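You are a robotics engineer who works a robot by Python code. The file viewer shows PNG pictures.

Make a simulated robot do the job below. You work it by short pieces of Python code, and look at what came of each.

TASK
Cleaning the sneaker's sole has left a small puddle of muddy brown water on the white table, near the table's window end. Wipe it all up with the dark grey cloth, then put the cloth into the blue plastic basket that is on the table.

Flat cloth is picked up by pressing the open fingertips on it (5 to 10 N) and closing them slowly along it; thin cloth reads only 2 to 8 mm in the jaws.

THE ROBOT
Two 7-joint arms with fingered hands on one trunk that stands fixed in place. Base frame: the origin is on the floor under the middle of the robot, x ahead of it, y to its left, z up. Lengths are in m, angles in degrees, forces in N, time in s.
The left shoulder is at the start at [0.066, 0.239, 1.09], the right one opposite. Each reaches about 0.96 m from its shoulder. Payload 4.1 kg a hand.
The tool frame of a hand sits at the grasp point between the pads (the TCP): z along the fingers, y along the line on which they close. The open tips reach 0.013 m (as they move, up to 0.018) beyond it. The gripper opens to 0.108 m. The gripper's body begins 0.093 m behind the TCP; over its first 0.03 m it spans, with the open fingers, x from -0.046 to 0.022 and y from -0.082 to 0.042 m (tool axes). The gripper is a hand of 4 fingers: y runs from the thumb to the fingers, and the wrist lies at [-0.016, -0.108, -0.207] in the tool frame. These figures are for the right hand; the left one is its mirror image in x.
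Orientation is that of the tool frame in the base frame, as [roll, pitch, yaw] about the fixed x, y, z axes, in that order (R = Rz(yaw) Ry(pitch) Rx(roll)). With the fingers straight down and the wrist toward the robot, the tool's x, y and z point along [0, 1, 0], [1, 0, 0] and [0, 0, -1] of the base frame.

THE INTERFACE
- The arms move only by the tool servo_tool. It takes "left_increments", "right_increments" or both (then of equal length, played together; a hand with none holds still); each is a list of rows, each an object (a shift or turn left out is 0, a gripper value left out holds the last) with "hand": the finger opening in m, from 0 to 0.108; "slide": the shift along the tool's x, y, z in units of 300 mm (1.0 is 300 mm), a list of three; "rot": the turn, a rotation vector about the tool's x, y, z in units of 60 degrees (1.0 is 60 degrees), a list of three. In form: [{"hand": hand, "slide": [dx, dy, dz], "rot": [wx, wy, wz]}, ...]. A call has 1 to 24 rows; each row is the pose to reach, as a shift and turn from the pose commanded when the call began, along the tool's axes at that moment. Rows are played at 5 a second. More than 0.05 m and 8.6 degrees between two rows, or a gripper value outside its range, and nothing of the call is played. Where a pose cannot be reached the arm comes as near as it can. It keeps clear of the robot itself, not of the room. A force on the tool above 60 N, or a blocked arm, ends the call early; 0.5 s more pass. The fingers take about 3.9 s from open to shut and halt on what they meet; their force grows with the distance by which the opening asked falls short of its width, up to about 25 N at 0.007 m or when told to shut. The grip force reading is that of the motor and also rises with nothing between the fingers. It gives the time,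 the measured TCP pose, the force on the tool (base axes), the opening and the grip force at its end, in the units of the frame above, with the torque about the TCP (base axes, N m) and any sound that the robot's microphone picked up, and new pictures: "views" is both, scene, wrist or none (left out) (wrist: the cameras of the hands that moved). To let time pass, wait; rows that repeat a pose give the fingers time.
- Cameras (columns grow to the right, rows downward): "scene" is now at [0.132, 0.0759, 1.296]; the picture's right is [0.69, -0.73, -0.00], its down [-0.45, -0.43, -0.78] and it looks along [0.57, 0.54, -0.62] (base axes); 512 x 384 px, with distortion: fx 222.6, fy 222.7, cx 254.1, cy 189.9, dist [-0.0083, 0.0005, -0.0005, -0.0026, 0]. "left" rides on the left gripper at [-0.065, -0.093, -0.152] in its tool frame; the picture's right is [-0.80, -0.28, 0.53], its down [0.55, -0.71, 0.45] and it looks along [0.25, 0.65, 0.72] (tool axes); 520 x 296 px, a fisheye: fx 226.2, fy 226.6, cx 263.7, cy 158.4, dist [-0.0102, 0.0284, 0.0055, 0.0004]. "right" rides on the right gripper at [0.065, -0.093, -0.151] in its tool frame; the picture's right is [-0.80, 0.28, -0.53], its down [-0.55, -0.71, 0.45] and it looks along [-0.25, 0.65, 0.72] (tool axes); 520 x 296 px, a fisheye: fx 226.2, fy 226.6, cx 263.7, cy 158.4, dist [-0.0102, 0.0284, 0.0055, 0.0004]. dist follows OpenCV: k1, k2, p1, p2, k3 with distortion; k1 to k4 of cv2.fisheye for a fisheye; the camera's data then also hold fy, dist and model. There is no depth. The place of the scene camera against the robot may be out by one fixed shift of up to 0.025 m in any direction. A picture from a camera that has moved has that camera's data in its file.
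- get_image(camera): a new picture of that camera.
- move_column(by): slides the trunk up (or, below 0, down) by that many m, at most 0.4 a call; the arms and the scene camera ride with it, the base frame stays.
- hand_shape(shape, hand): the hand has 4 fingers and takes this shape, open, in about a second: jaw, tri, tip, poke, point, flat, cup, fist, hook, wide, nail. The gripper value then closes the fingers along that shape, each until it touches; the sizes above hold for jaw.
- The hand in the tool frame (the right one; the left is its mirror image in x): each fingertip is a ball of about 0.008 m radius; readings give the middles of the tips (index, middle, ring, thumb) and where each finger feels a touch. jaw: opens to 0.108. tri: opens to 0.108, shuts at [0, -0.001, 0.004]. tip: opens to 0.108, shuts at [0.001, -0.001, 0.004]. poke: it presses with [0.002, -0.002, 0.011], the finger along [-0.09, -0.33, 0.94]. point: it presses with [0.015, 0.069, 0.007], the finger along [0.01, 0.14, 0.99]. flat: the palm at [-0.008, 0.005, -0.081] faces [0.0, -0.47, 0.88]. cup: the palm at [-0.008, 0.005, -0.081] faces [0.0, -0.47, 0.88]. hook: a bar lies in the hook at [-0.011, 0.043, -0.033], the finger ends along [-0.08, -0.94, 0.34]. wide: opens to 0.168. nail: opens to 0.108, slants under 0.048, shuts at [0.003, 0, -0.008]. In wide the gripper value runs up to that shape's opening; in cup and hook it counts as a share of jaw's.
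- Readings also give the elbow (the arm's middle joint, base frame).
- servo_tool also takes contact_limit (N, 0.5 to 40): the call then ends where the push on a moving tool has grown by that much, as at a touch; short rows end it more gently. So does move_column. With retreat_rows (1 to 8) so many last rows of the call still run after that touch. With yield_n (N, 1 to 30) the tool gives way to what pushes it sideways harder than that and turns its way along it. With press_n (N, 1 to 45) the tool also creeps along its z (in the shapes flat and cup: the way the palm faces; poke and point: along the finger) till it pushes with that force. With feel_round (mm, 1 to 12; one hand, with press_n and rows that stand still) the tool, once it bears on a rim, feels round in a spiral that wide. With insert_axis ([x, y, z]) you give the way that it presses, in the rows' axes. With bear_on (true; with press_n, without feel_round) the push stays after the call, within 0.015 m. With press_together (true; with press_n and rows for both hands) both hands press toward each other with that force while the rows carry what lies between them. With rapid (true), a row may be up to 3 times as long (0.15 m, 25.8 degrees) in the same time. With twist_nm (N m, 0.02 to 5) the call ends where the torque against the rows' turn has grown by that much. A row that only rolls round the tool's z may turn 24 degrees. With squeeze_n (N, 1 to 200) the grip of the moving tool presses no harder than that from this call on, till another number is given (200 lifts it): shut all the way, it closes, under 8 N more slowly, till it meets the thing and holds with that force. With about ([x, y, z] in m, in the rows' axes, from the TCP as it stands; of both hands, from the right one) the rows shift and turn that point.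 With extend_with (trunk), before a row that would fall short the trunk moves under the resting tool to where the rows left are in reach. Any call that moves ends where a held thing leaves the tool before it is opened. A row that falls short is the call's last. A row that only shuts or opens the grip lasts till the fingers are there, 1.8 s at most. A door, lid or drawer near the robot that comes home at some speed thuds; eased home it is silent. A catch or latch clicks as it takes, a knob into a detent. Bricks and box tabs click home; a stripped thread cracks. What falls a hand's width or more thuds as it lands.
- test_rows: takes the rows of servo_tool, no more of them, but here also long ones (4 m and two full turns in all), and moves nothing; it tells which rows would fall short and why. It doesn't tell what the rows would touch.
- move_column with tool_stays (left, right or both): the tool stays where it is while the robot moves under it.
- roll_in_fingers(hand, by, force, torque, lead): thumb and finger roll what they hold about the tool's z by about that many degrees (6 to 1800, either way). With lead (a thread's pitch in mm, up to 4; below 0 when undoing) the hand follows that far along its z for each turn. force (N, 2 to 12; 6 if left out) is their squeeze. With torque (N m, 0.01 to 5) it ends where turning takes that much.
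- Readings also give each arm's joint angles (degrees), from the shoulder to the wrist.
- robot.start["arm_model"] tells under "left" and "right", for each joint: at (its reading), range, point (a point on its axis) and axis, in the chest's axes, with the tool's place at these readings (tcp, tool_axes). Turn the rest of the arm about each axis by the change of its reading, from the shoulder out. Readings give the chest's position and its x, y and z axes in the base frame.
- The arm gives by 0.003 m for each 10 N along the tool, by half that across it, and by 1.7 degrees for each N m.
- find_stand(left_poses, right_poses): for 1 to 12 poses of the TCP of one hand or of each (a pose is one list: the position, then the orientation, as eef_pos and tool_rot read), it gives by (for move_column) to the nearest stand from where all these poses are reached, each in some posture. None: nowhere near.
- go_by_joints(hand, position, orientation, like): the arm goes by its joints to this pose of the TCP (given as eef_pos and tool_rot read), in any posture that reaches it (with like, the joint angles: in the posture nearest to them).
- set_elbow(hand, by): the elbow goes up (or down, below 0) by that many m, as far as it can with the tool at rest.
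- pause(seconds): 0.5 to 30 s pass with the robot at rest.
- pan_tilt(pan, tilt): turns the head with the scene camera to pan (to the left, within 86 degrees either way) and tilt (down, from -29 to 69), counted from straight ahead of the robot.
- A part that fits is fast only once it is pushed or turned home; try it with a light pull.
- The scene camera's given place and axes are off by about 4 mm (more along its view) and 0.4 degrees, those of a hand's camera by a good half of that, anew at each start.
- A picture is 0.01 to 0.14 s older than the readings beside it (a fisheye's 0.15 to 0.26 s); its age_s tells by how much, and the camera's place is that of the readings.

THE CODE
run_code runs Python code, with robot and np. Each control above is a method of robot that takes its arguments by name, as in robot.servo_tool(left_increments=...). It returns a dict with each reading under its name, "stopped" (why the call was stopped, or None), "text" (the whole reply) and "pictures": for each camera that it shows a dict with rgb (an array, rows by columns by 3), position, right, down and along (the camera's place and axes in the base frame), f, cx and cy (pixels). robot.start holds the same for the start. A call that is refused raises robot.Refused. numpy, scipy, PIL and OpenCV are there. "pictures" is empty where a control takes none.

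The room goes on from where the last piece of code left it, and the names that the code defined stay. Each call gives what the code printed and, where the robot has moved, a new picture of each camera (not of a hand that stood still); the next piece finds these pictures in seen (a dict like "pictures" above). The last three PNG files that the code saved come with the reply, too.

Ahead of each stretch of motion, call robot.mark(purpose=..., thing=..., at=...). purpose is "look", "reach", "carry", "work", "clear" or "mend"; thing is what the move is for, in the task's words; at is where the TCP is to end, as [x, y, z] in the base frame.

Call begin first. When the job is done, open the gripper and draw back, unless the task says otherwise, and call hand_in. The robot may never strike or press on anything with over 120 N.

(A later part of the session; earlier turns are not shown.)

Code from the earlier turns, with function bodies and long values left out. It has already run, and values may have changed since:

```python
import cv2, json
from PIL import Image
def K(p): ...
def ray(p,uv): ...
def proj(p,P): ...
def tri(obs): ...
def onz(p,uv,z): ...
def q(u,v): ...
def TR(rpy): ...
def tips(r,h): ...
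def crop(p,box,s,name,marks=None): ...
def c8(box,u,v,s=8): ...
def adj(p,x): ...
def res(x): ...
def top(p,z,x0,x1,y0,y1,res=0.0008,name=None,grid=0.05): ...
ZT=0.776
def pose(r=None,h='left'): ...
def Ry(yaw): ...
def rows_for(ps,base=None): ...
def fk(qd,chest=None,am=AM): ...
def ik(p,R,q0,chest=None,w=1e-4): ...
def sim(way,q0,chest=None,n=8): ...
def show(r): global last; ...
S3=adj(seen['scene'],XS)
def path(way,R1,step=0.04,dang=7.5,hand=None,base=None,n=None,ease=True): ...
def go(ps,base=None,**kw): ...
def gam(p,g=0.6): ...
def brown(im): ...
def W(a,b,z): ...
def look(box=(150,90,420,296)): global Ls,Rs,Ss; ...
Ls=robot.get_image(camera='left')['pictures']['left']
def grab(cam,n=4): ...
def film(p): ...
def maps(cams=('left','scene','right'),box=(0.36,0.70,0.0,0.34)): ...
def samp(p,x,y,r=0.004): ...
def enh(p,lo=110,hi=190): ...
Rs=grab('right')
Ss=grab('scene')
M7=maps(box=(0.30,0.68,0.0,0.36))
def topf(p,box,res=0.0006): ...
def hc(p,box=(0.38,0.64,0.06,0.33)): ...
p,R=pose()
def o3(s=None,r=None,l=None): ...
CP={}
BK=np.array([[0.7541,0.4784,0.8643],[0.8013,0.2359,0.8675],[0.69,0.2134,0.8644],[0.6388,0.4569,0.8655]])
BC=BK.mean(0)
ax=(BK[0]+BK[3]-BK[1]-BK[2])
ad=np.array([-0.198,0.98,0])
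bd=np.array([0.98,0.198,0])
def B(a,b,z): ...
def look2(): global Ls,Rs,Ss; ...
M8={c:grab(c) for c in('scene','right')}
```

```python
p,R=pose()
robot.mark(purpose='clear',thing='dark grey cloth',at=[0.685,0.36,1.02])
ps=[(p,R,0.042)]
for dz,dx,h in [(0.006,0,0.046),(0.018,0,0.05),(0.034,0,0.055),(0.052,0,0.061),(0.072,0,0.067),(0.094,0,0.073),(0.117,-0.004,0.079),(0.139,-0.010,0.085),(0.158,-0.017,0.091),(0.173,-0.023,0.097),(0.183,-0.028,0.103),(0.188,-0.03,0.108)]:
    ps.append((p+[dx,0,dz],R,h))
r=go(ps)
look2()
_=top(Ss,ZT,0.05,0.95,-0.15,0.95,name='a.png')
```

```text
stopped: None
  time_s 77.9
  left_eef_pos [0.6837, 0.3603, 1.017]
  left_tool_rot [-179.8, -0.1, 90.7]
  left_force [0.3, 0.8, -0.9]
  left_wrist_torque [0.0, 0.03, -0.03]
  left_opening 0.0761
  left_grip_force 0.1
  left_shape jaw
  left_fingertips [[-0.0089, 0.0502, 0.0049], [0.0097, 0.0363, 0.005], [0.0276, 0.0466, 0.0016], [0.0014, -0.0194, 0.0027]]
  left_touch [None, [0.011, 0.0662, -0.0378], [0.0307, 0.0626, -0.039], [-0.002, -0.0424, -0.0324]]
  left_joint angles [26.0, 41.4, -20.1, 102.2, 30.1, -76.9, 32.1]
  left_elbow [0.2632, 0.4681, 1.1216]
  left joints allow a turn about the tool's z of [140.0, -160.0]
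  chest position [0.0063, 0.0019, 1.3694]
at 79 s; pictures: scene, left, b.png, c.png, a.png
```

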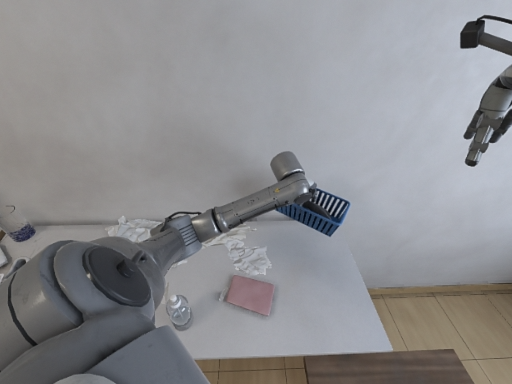

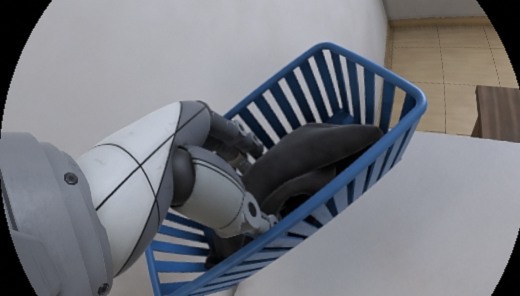

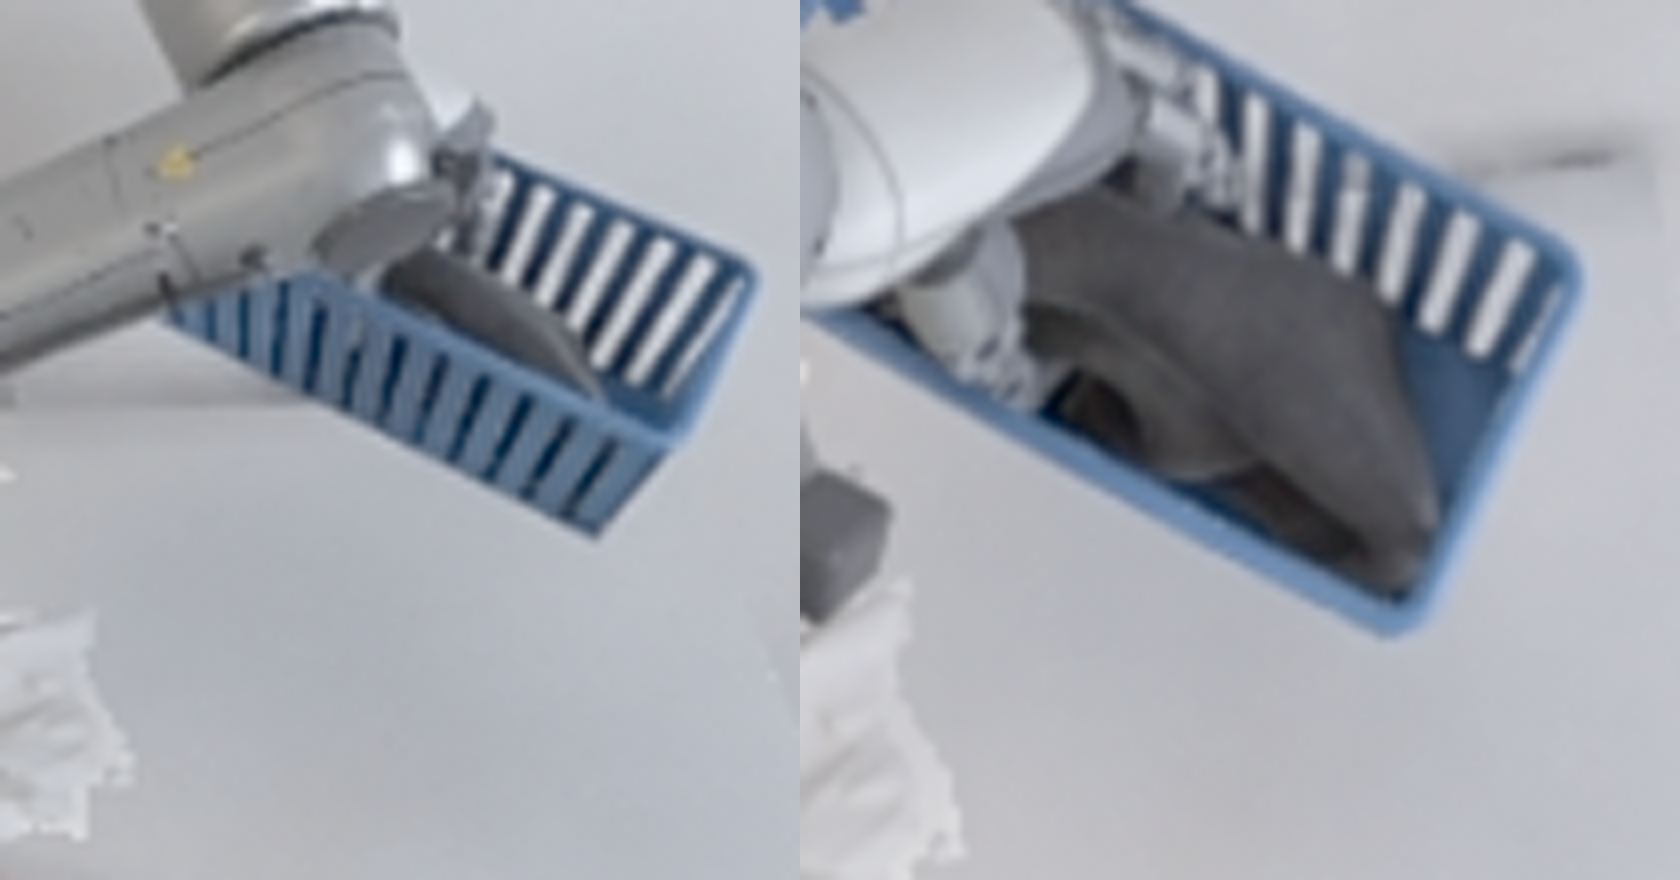

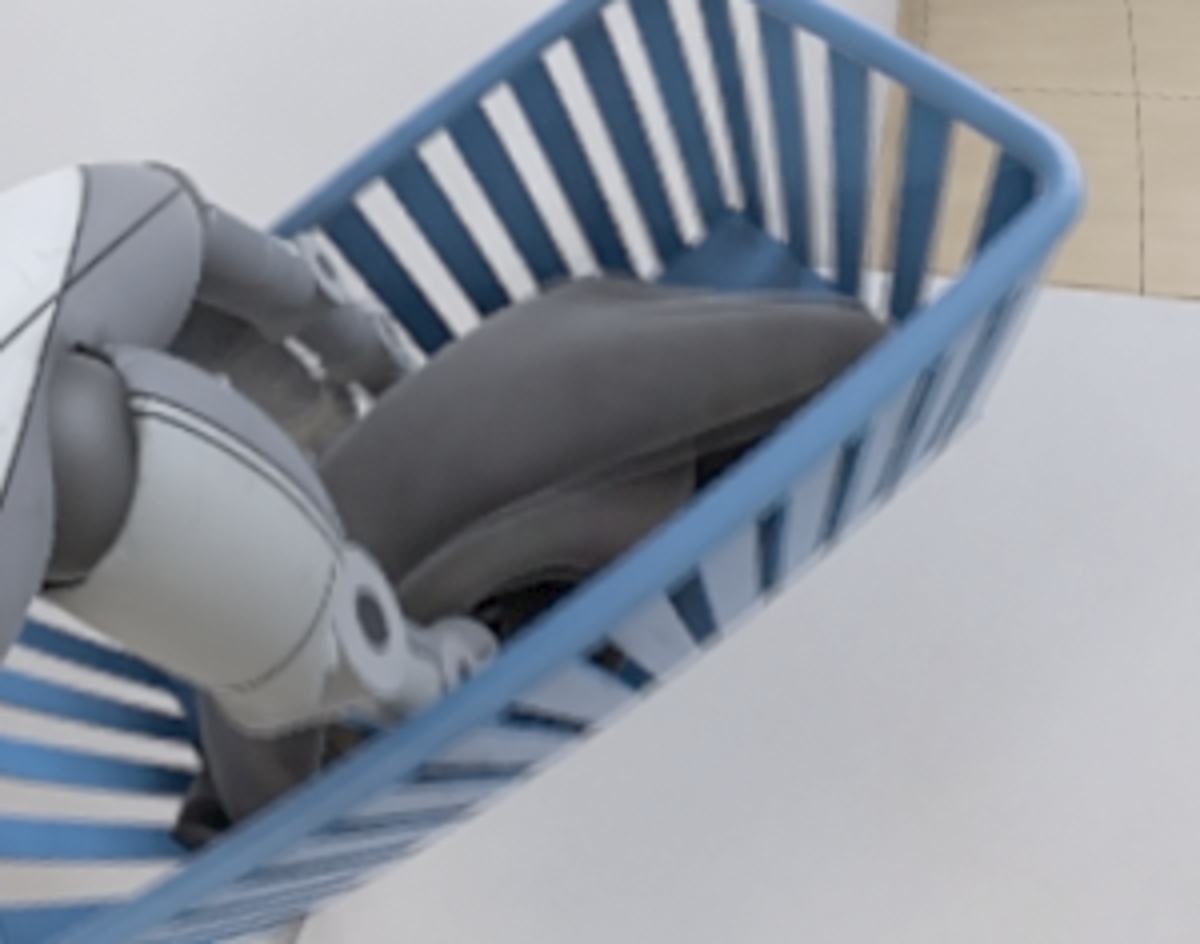

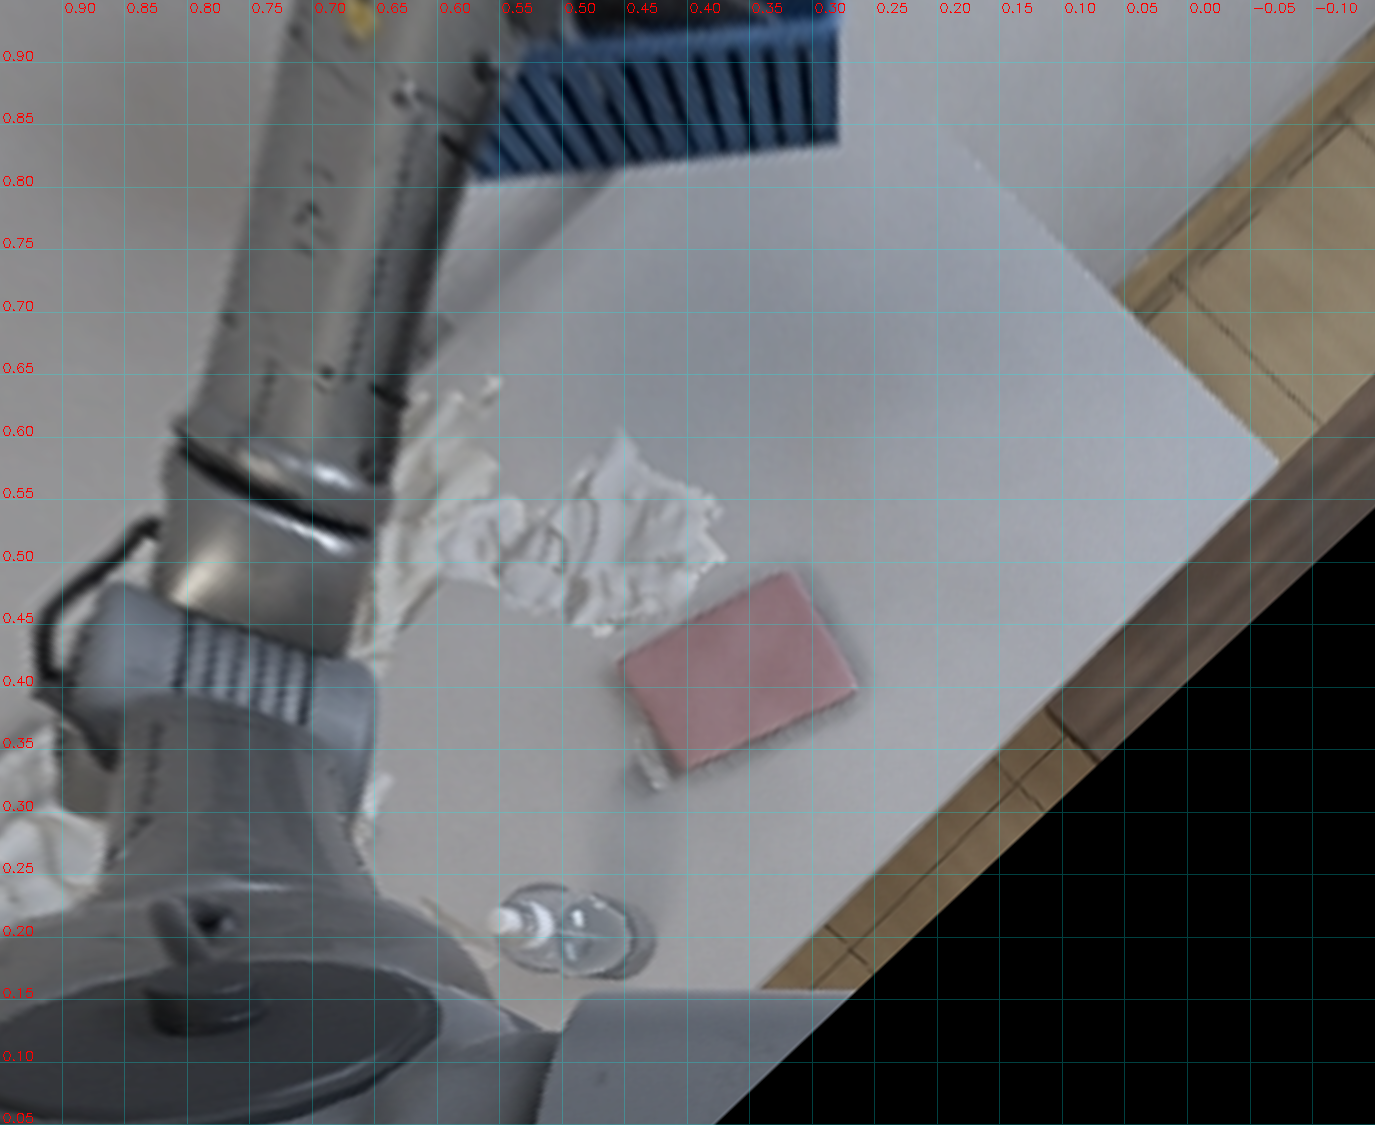

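```python
p,R=pose()
for n,o in {'c2':[(Ss,c8((255,170),757,265)),(Rs,c8((35,125),780,265)),(Ls,(325,43))],
 'c3':[(Ss,c8((255,170),678,442)),(Rs,c8((35,125),600,633)),(Ls,c8((160,60),1080,185,s=4))],
 'f3':[(Ss,c8((255,170),597,540)),(Ls,c8((160,60),983,415,s=4))]}.items():
    X,e=tri(o);print(n,X,np.round(e,4))
Image.fromarray(gam(Rs)['rgb'][60:240,0:180]).resize((1080,1080),Image.BICUBIC).save('a.png')
Image.fromarray(gam(Ls)['rgb']).resize((1560,888),Image.BICUBIC).save('b.png')
```

```text
c2 [0.78   0.2364 1.0476] [0.001  0.0008 0.0003]
c3 [0.6653 0.2164 1.0404] [0.0035 0.0013 0.0025]
f3 [0.6736 0.2351 0.9582] [0.0019 0.0019]
at 79 s; pictures: a.png, b.png
```

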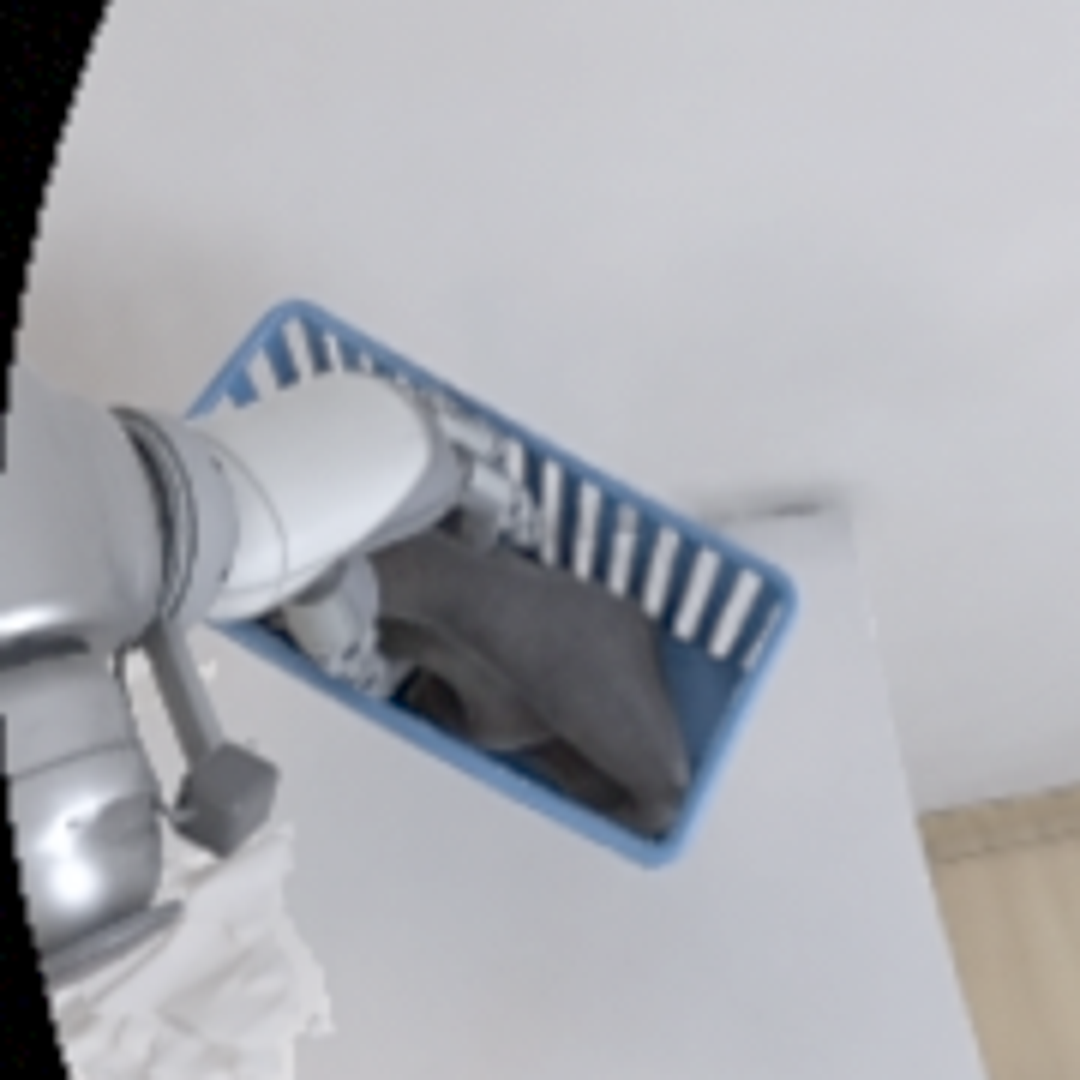

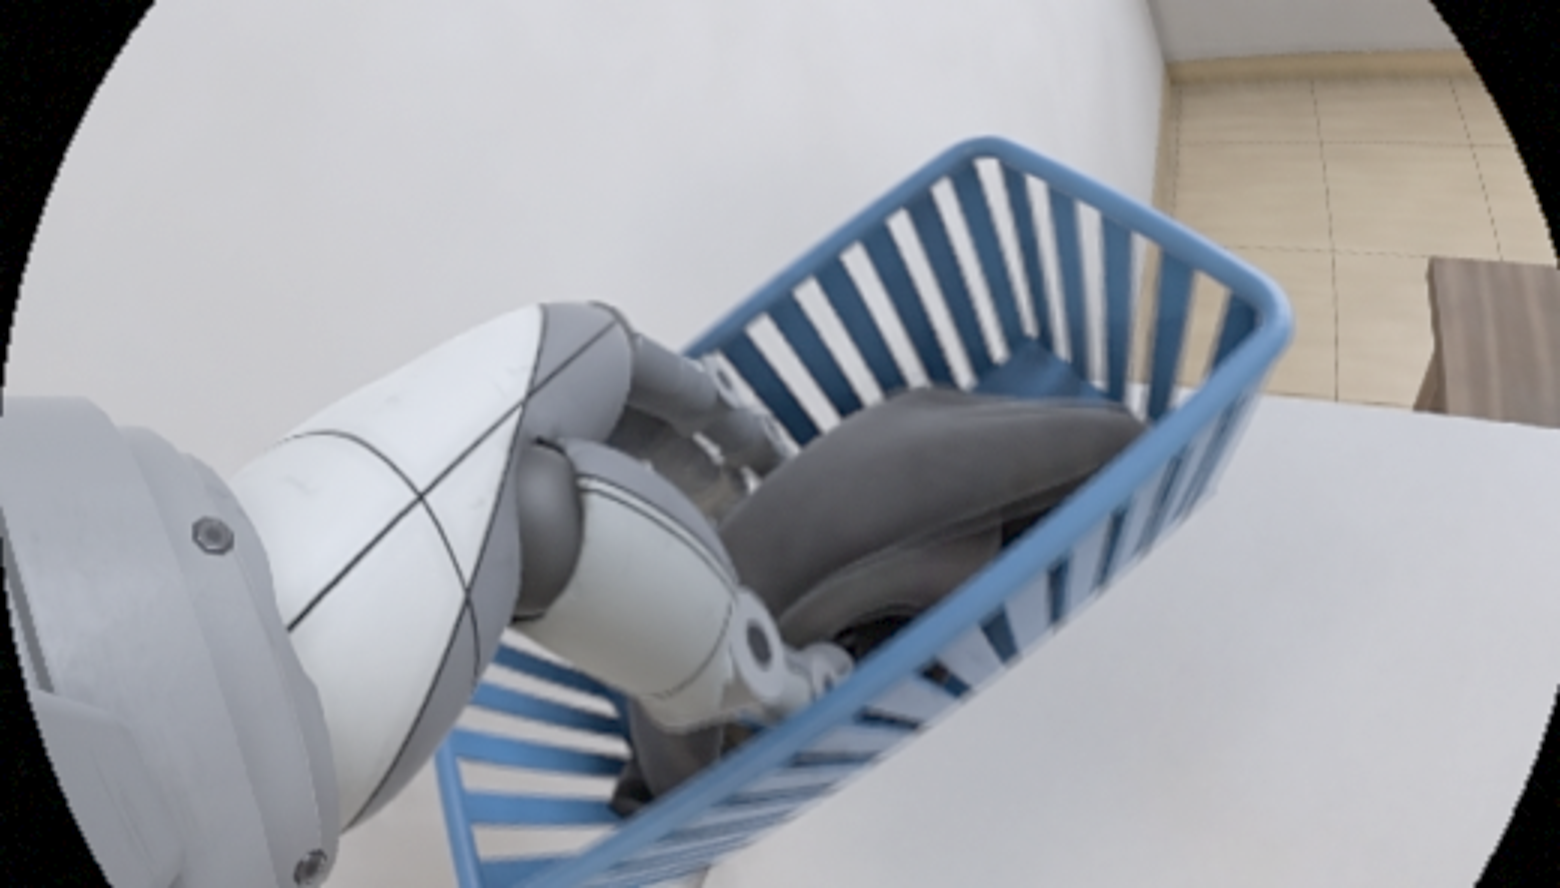

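```python
p,R=pose()
robot.mark(purpose='mend',thing='blue plastic basket',at=[0.707,0.359,0.833])
r=go(path([[0.703,0.359,0.92],[0.707,0.359,0.853]],R,step=0.016))
if r['stopped'] is None:
    r=go([([0.707,0.359,z],R) for z in (0.848,0.843,0.839,0.836,0.833,0.831,0.829,0.827)],contact_limit=3)
look2()
```

```text
stopped: None
  time_s 82.1
  left_eef_pos [0.7082, 0.3599, 0.8545]
  left_tool_rot [-179.7, -0.1, 90.7]
  left_force [0.0, -0.1, -1.9]
  left_wrist_torque [0.01, 0.04, 0.02]
  left_opening 0.045
  left_grip_force 0.0
  left_shape jaw
  left_fingertips [[-0.0081, 0.0613, 0.0038], [0.0094, 0.0564, 0.0059], [0.027, 0.064, -0.0005], [0.0015, -0.0195, 0.0071]]
  left_touch [None, [0.0118, 0.0741, -0.0427], [0.0298, 0.0733, -0.0178], [-0.0039, -0.0332, -0.0325]]
  left_joint angles [24.3, 32.0, -25.8, 78.0, 22.7, -54.6, 27.5]
  left_elbow [0.2597, 0.4172, 1.0827]
  left joints allow a turn about the tool's z of [80.0, -110.0]
  chest position [0.0063, 0.0017, 1.3694]
stopped: stopped in row 7 (left hand): the force on the tool changed by as much as was asked; the commanded pose now lies on the row's line, as far along as the tool got
  time_s 84.2
  left_eef_pos [0.7072, 0.3587, 0.8318]
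  left_tool_rot [-179.8, 0.4, 90.6]
  left_force [1.0, 0.0, -0.7]
  left_wrist_torque [-0.02, 0.02, 0.02]
  left_opening 0.043
  left_grip_force 0.0
  left_shape jaw
  left_fingertips [[-0.0081, 0.0613, 0.0038], [0.0098, 0.0542, 0.0059], [0.0283, 0.061, 0.0015], [0.0021, -0.0229, 0.0065]]
  left_touch [None, [0.0114, 0.0729, -0.0356], [0.0303, 0.0713, -0.0174], [-0.0036, -0.0344, -0.0331]]
  left_joint angles [23.9, 30.7, -26.1, 74.8, 22.1, -51.3, 27.1]
  left_elbow [0.2549, 0.4095, 1.0757]
  left joints allow a turn about the tool's z of [70.0, -100.0]
  chest position [0.0063, 0.0017, 1.3694]
at 85 s; pictures: scene, left, b.png, c.png
```

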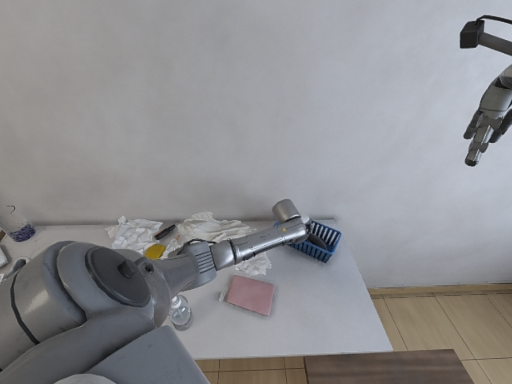

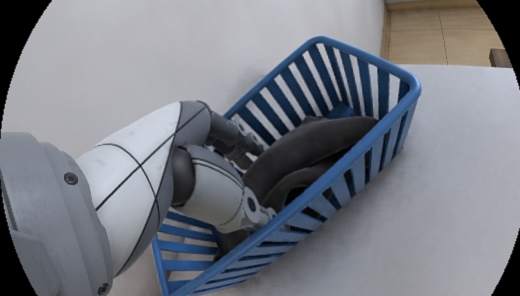

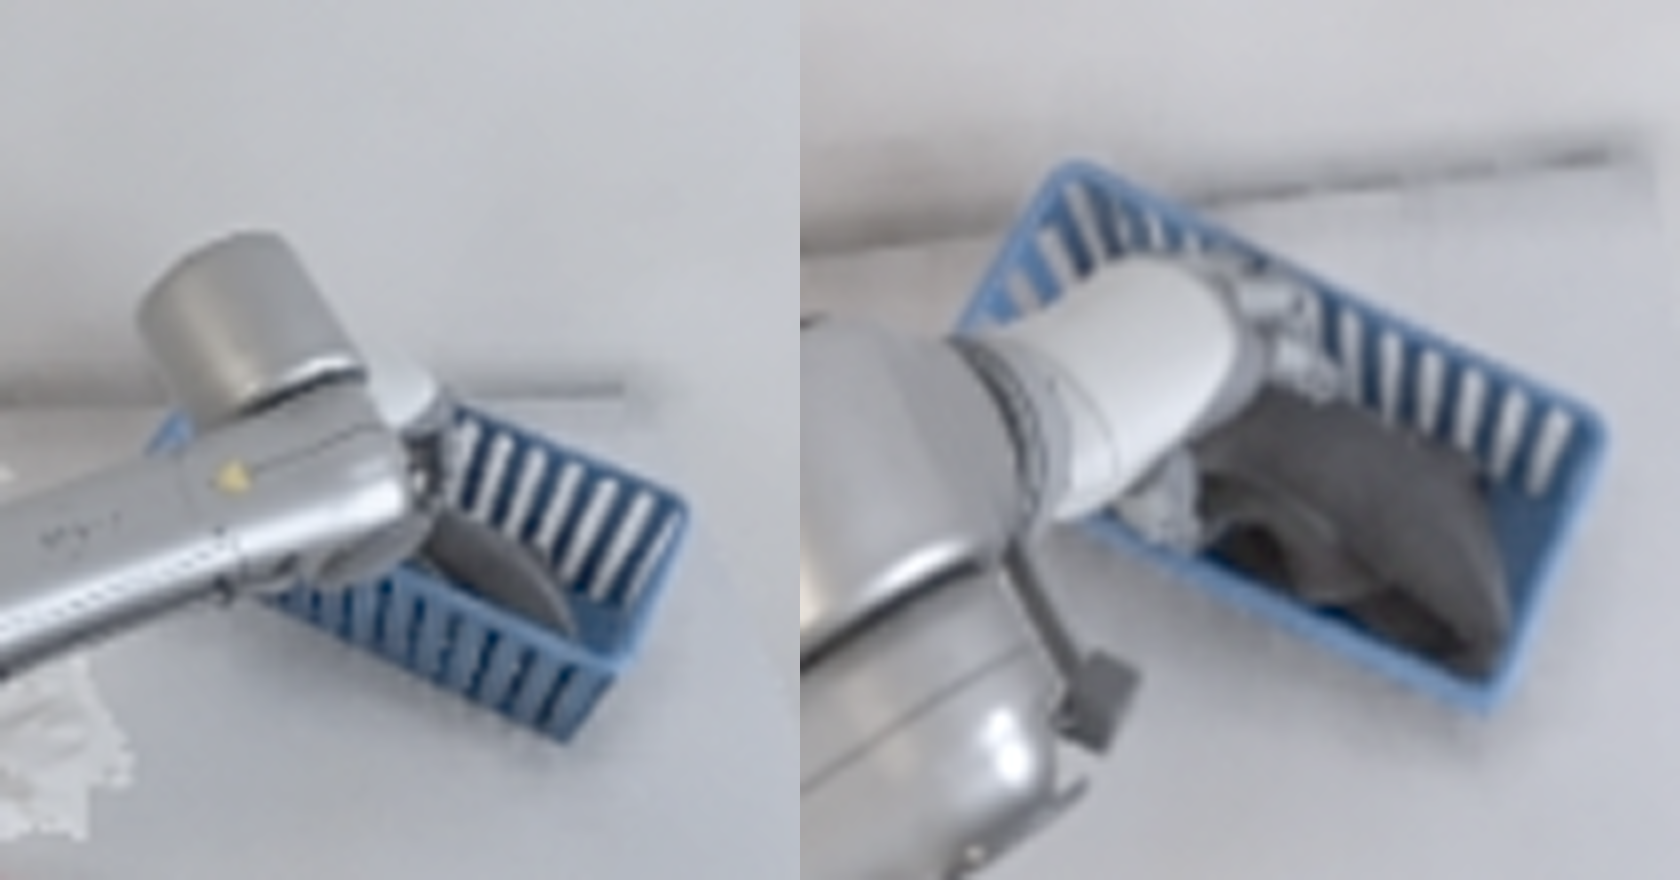

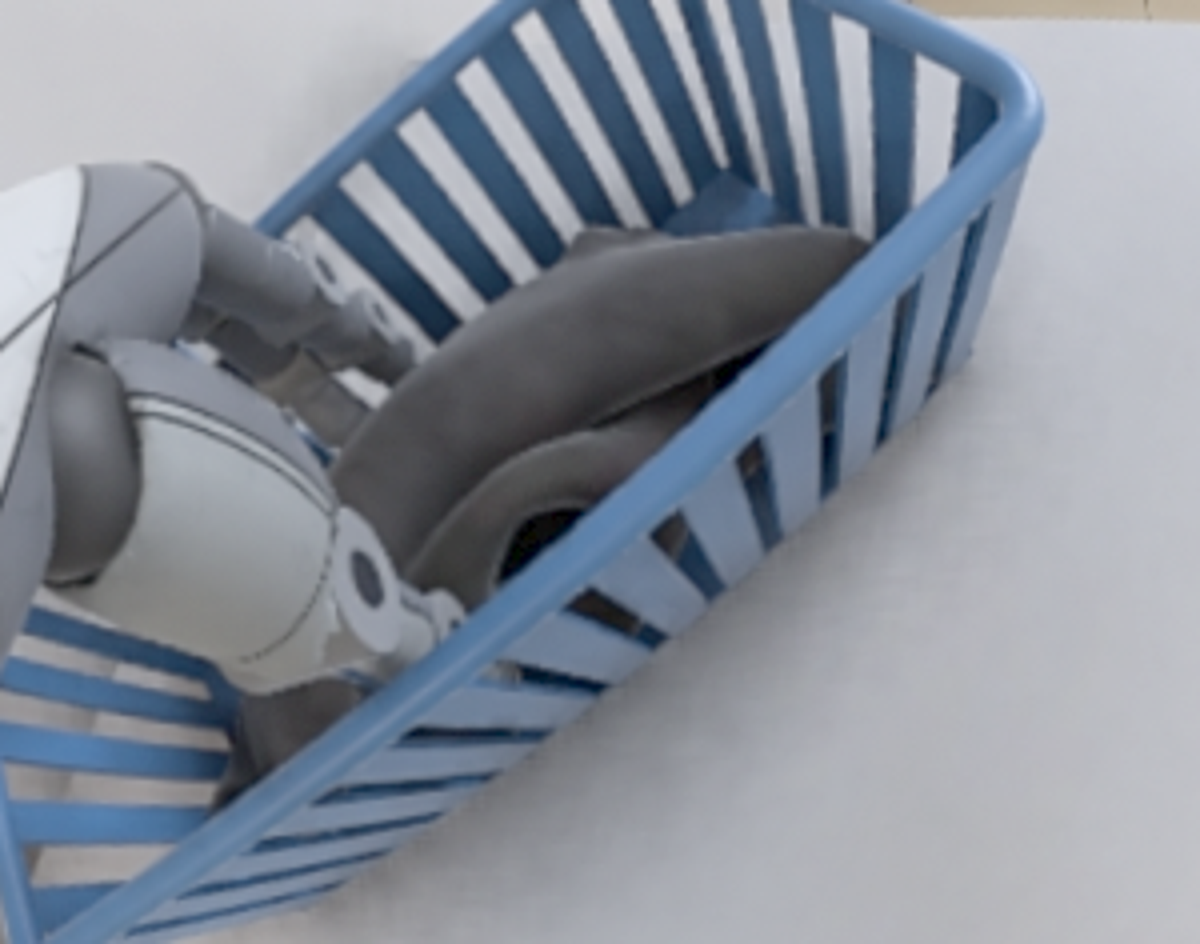

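```python
p,R=pose()
robot.mark(purpose='mend',thing='blue plastic basket',at=[float(x) for x in p+[0.006,0.001,0]])
r=go([(p+[0.001,0,0],R,0.026),(p+[0.002,0,0],R,0.026),(p+[0.002,0,0],R,0.026)]+[(p+[0.002+0.004*s,0.001*s,0],R,0.026) for s in np.linspace(0.1,1,10)])
look2()
```

```text
stopped: None
  time_s 88.4
  left_eef_pos [0.713, 0.3583, 0.8337]
  left_tool_rot [-180.0, 0.4, 90.8]
  left_force [0.5, 0.1, 0.2]
  left_wrist_torque [0.0, 0.0, 0.02]
  left_opening 0.0212
  left_grip_force 0.6
  left_shape jaw
  left_fingertips [[-0.0079, 0.0177, 0.0038], [0.009, 0.02, 0.0045], [0.0267, 0.0137, 0.0], [-0.0003, -0.0159, 0.003]]
  left_joint angles [24.8, 30.4, -26.2, 73.4, 22.4, -50.7, 26.7]
  left_elbow [0.2637, 0.4065, 1.0747]
  left joints allow a turn about the tool's z of [70.0, -100.0]
  chest position [0.0061, 0.0015, 1.3694]
at 88 s; pictures: scene, left, b.png, c.png
```

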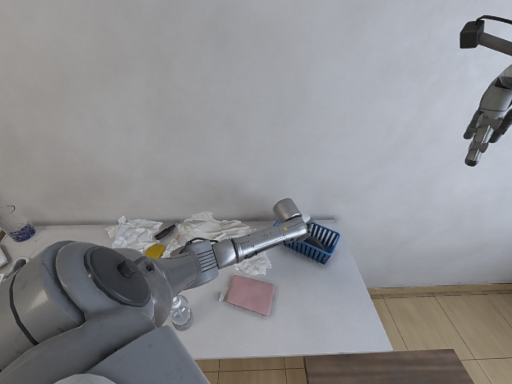

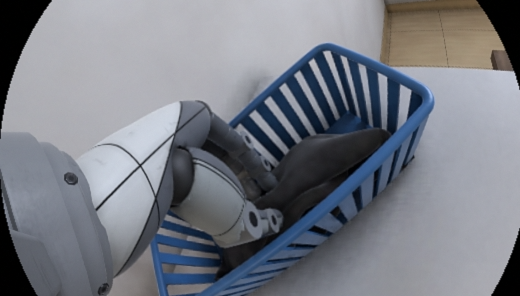

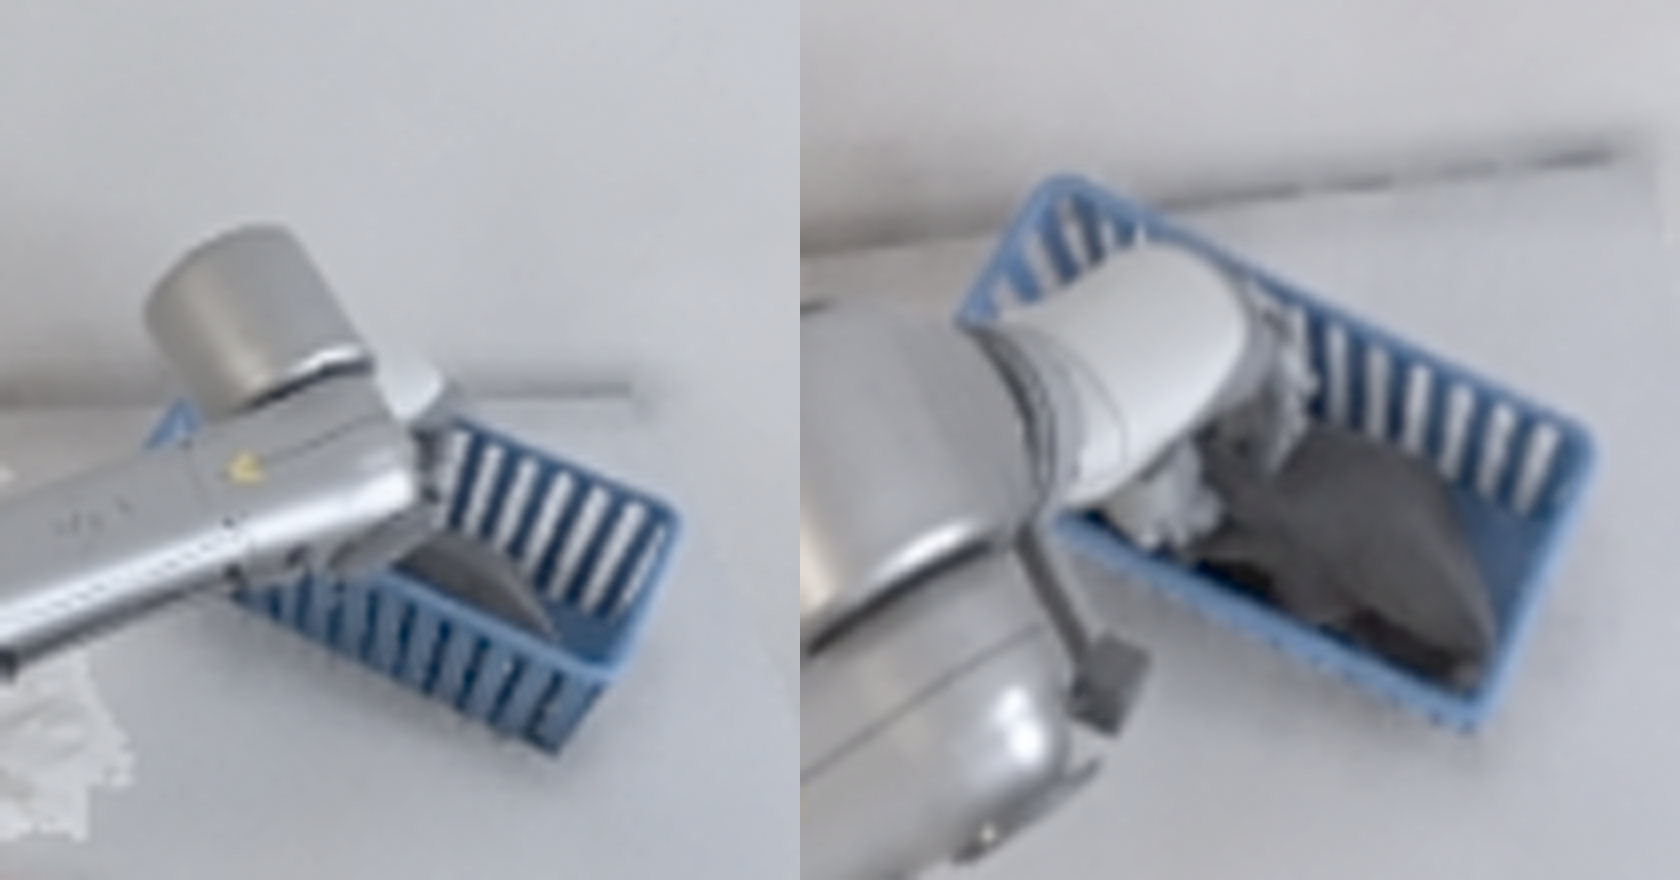

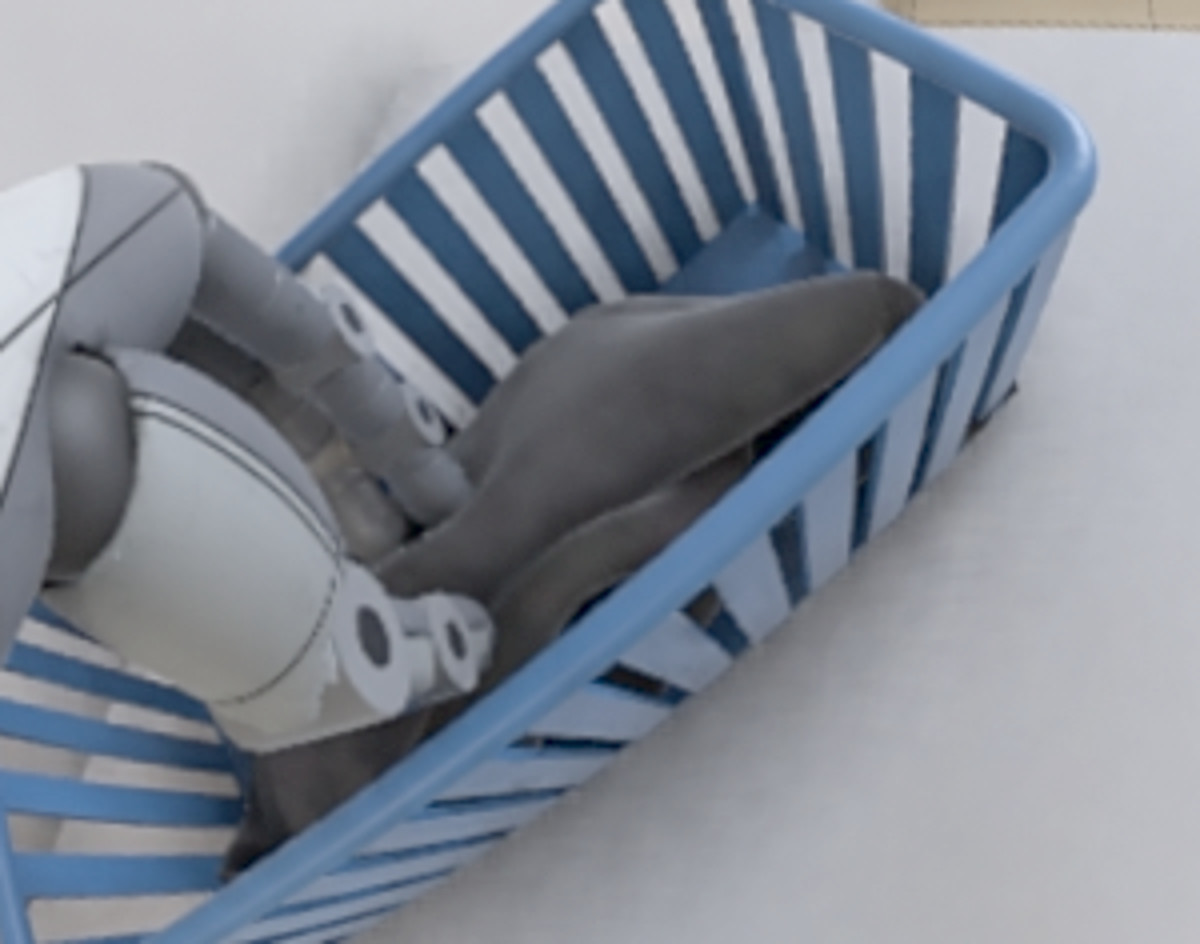

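```python
p,R=pose()
robot.mark(purpose='clear',thing='dark grey cloth',at=[float(x) for x in p+[0,0,0.065]])
r=go(path([p+[0,0,0.065]],R,step=0.012))
look2()
```

```text
stopped: stopped in row 4 (left hand): the held thing left the tool; the commanded pose is now the measured one
  time_s 89.4
  left_eef_pos [0.713, 0.3592, 0.861]
  left_tool_rot [179.9, 0.4, 90.8]
  left_force [-0.2, -0.1, 0.7]
  left_wrist_torque [0.0, -0.02, 0.01]
  left_opening 0.027
  left_grip_force 0.1
  left_shape jaw
  left_fingertips [[-0.0073, 0.0212, 0.004], [0.0092, 0.0204, 0.0042], [0.0265, 0.0211, 0.0003], [0.0009, -0.0223, 0.0024]]
  left_joint angles [24.9, 32.0, -25.3, 77.8, 23.2, -54.7, 27.2]
  left_elbow [0.263, 0.4142, 1.0839]
  left joints allow a turn about the tool's z of [70.0, -110.0]
  chest position [0.006, 0.0016, 1.3694]
at 89 s; pictures: scene, left, b.png, c.png
```

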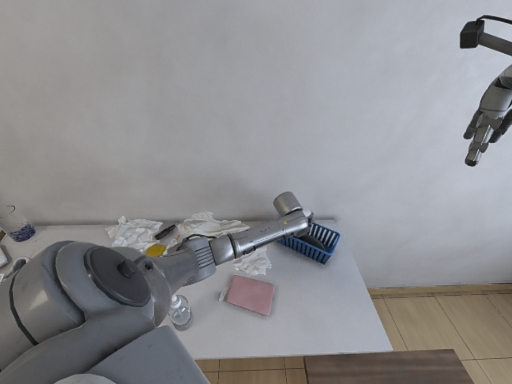

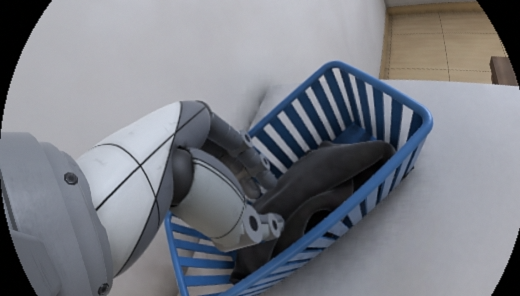

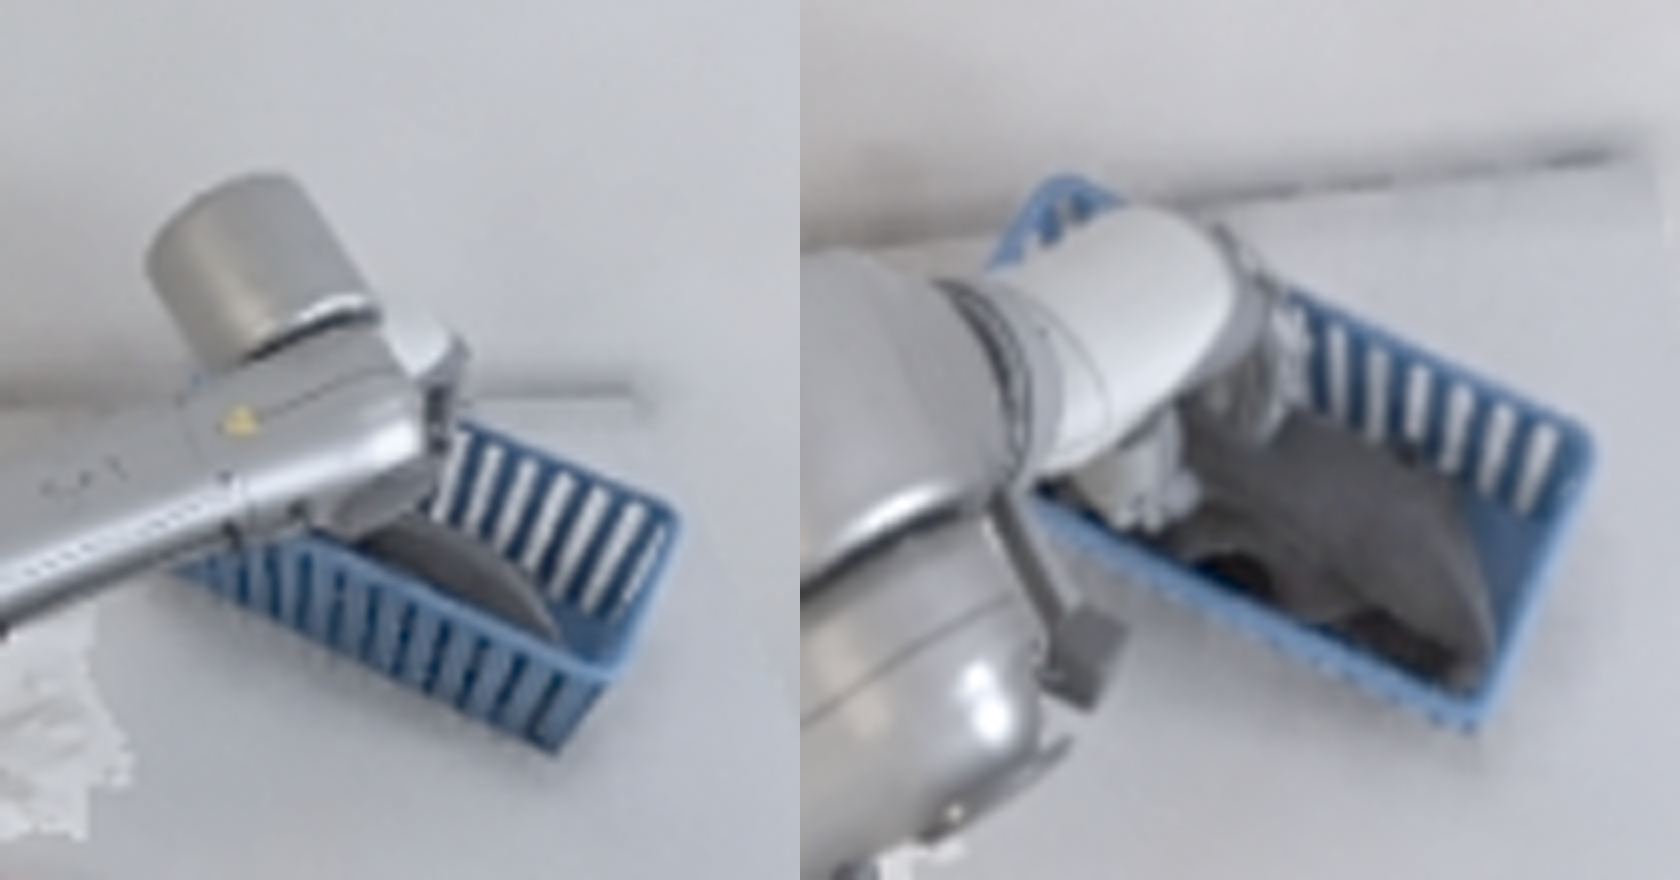

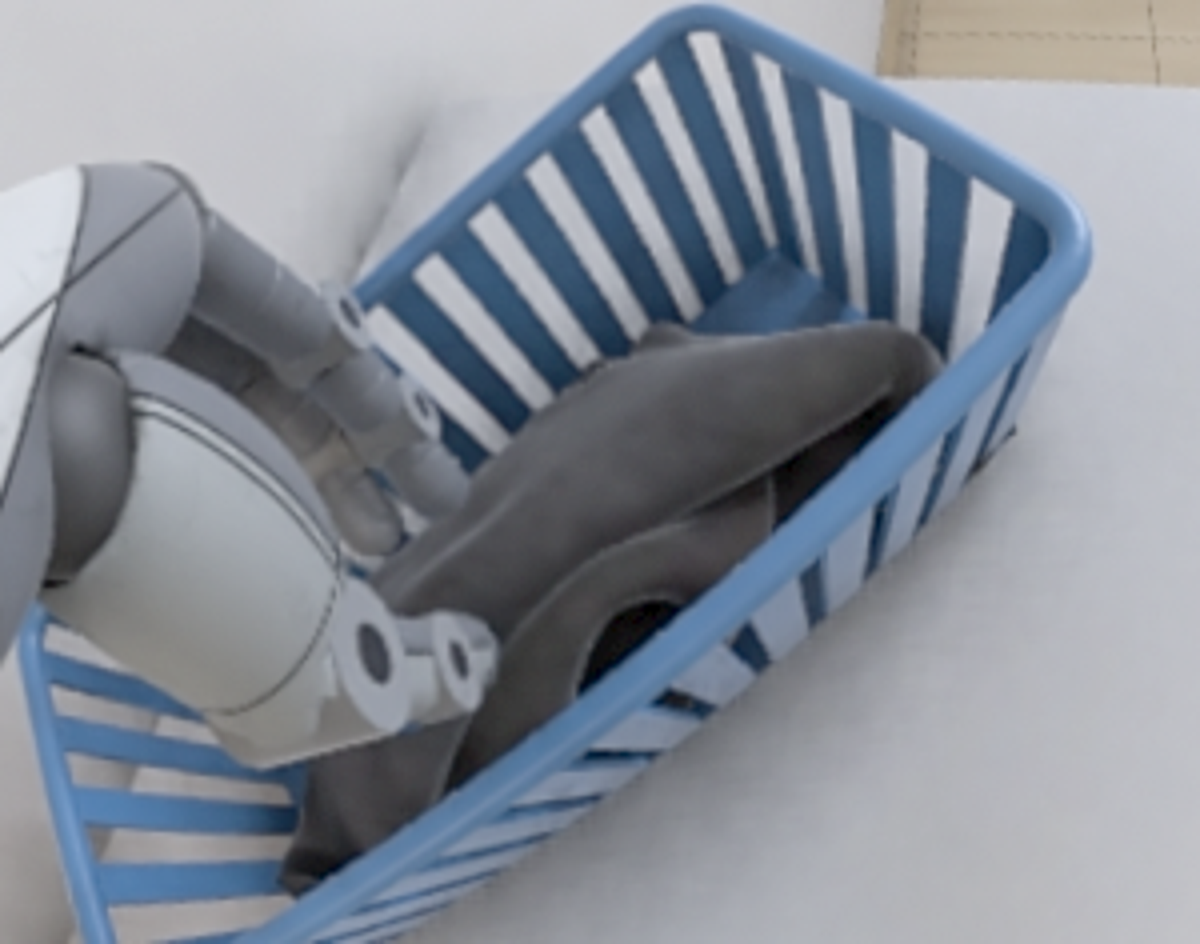

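```python
p,R=pose()
robot.mark(purpose='clear',thing='blue plastic basket',at=[0.55,0.39,1.06])
ps=[(p+[0,0,0.01],R,None),(p+[0,0,0.027],R,None),(p+[0,0,0.047],R,None),(p+[0,0,0.067],R,None)]
ps+=path([[0.68,0.366,0.99],[0.55,0.39,1.06]],Ry(82),n=14,hand=0.108,base=ps[-1][:2],ease=False)
r=go(ps)
look2()
a=top(Ss,ZT,0.05,0.95,-0.15,0.95,res=0.0012);b=top(S3,ZT,0.05,0.95,-0.15,0.95,res=0.0012)
Image.fromarray(np.hstack([b,a])).save('a.png')
Image.fromarray(Ls['rgb']).resize((1560,888),Image.BICUBIC).save('c.png')
```

```text
stopped: None
  time_s 93.5
  left_eef_pos [0.5501, 0.391, 1.0593]
  left_tool_rot [-180.0, 0.1, 82.1]
  left_force [0.4, -0.2, -0.4]
  left_wrist_torque [0.01, -0.02, 0.02]
  left_opening 0.1058
  left_grip_force 0.2
  left_shape jaw
  left_fingertips [[-0.0072, 0.0624, 0.0036], [0.0093, 0.0617, 0.0048], [0.027, 0.0618, -0.0006], [0.0073, -0.0615, 0.0018]]
  left_joint angles [7.9, 52.1, -7.6, 127.0, 41.4, -80.0, 28.3]
  left_elbow [0.1461, 0.5363, 1.1394]
  left joints allow a turn about the tool's z of [220.0, -60.0]
  chest position [0.0047, 0.0023, 1.3682]
at 94 s; pictures: scene, left, b.png, a.png, c.png
```

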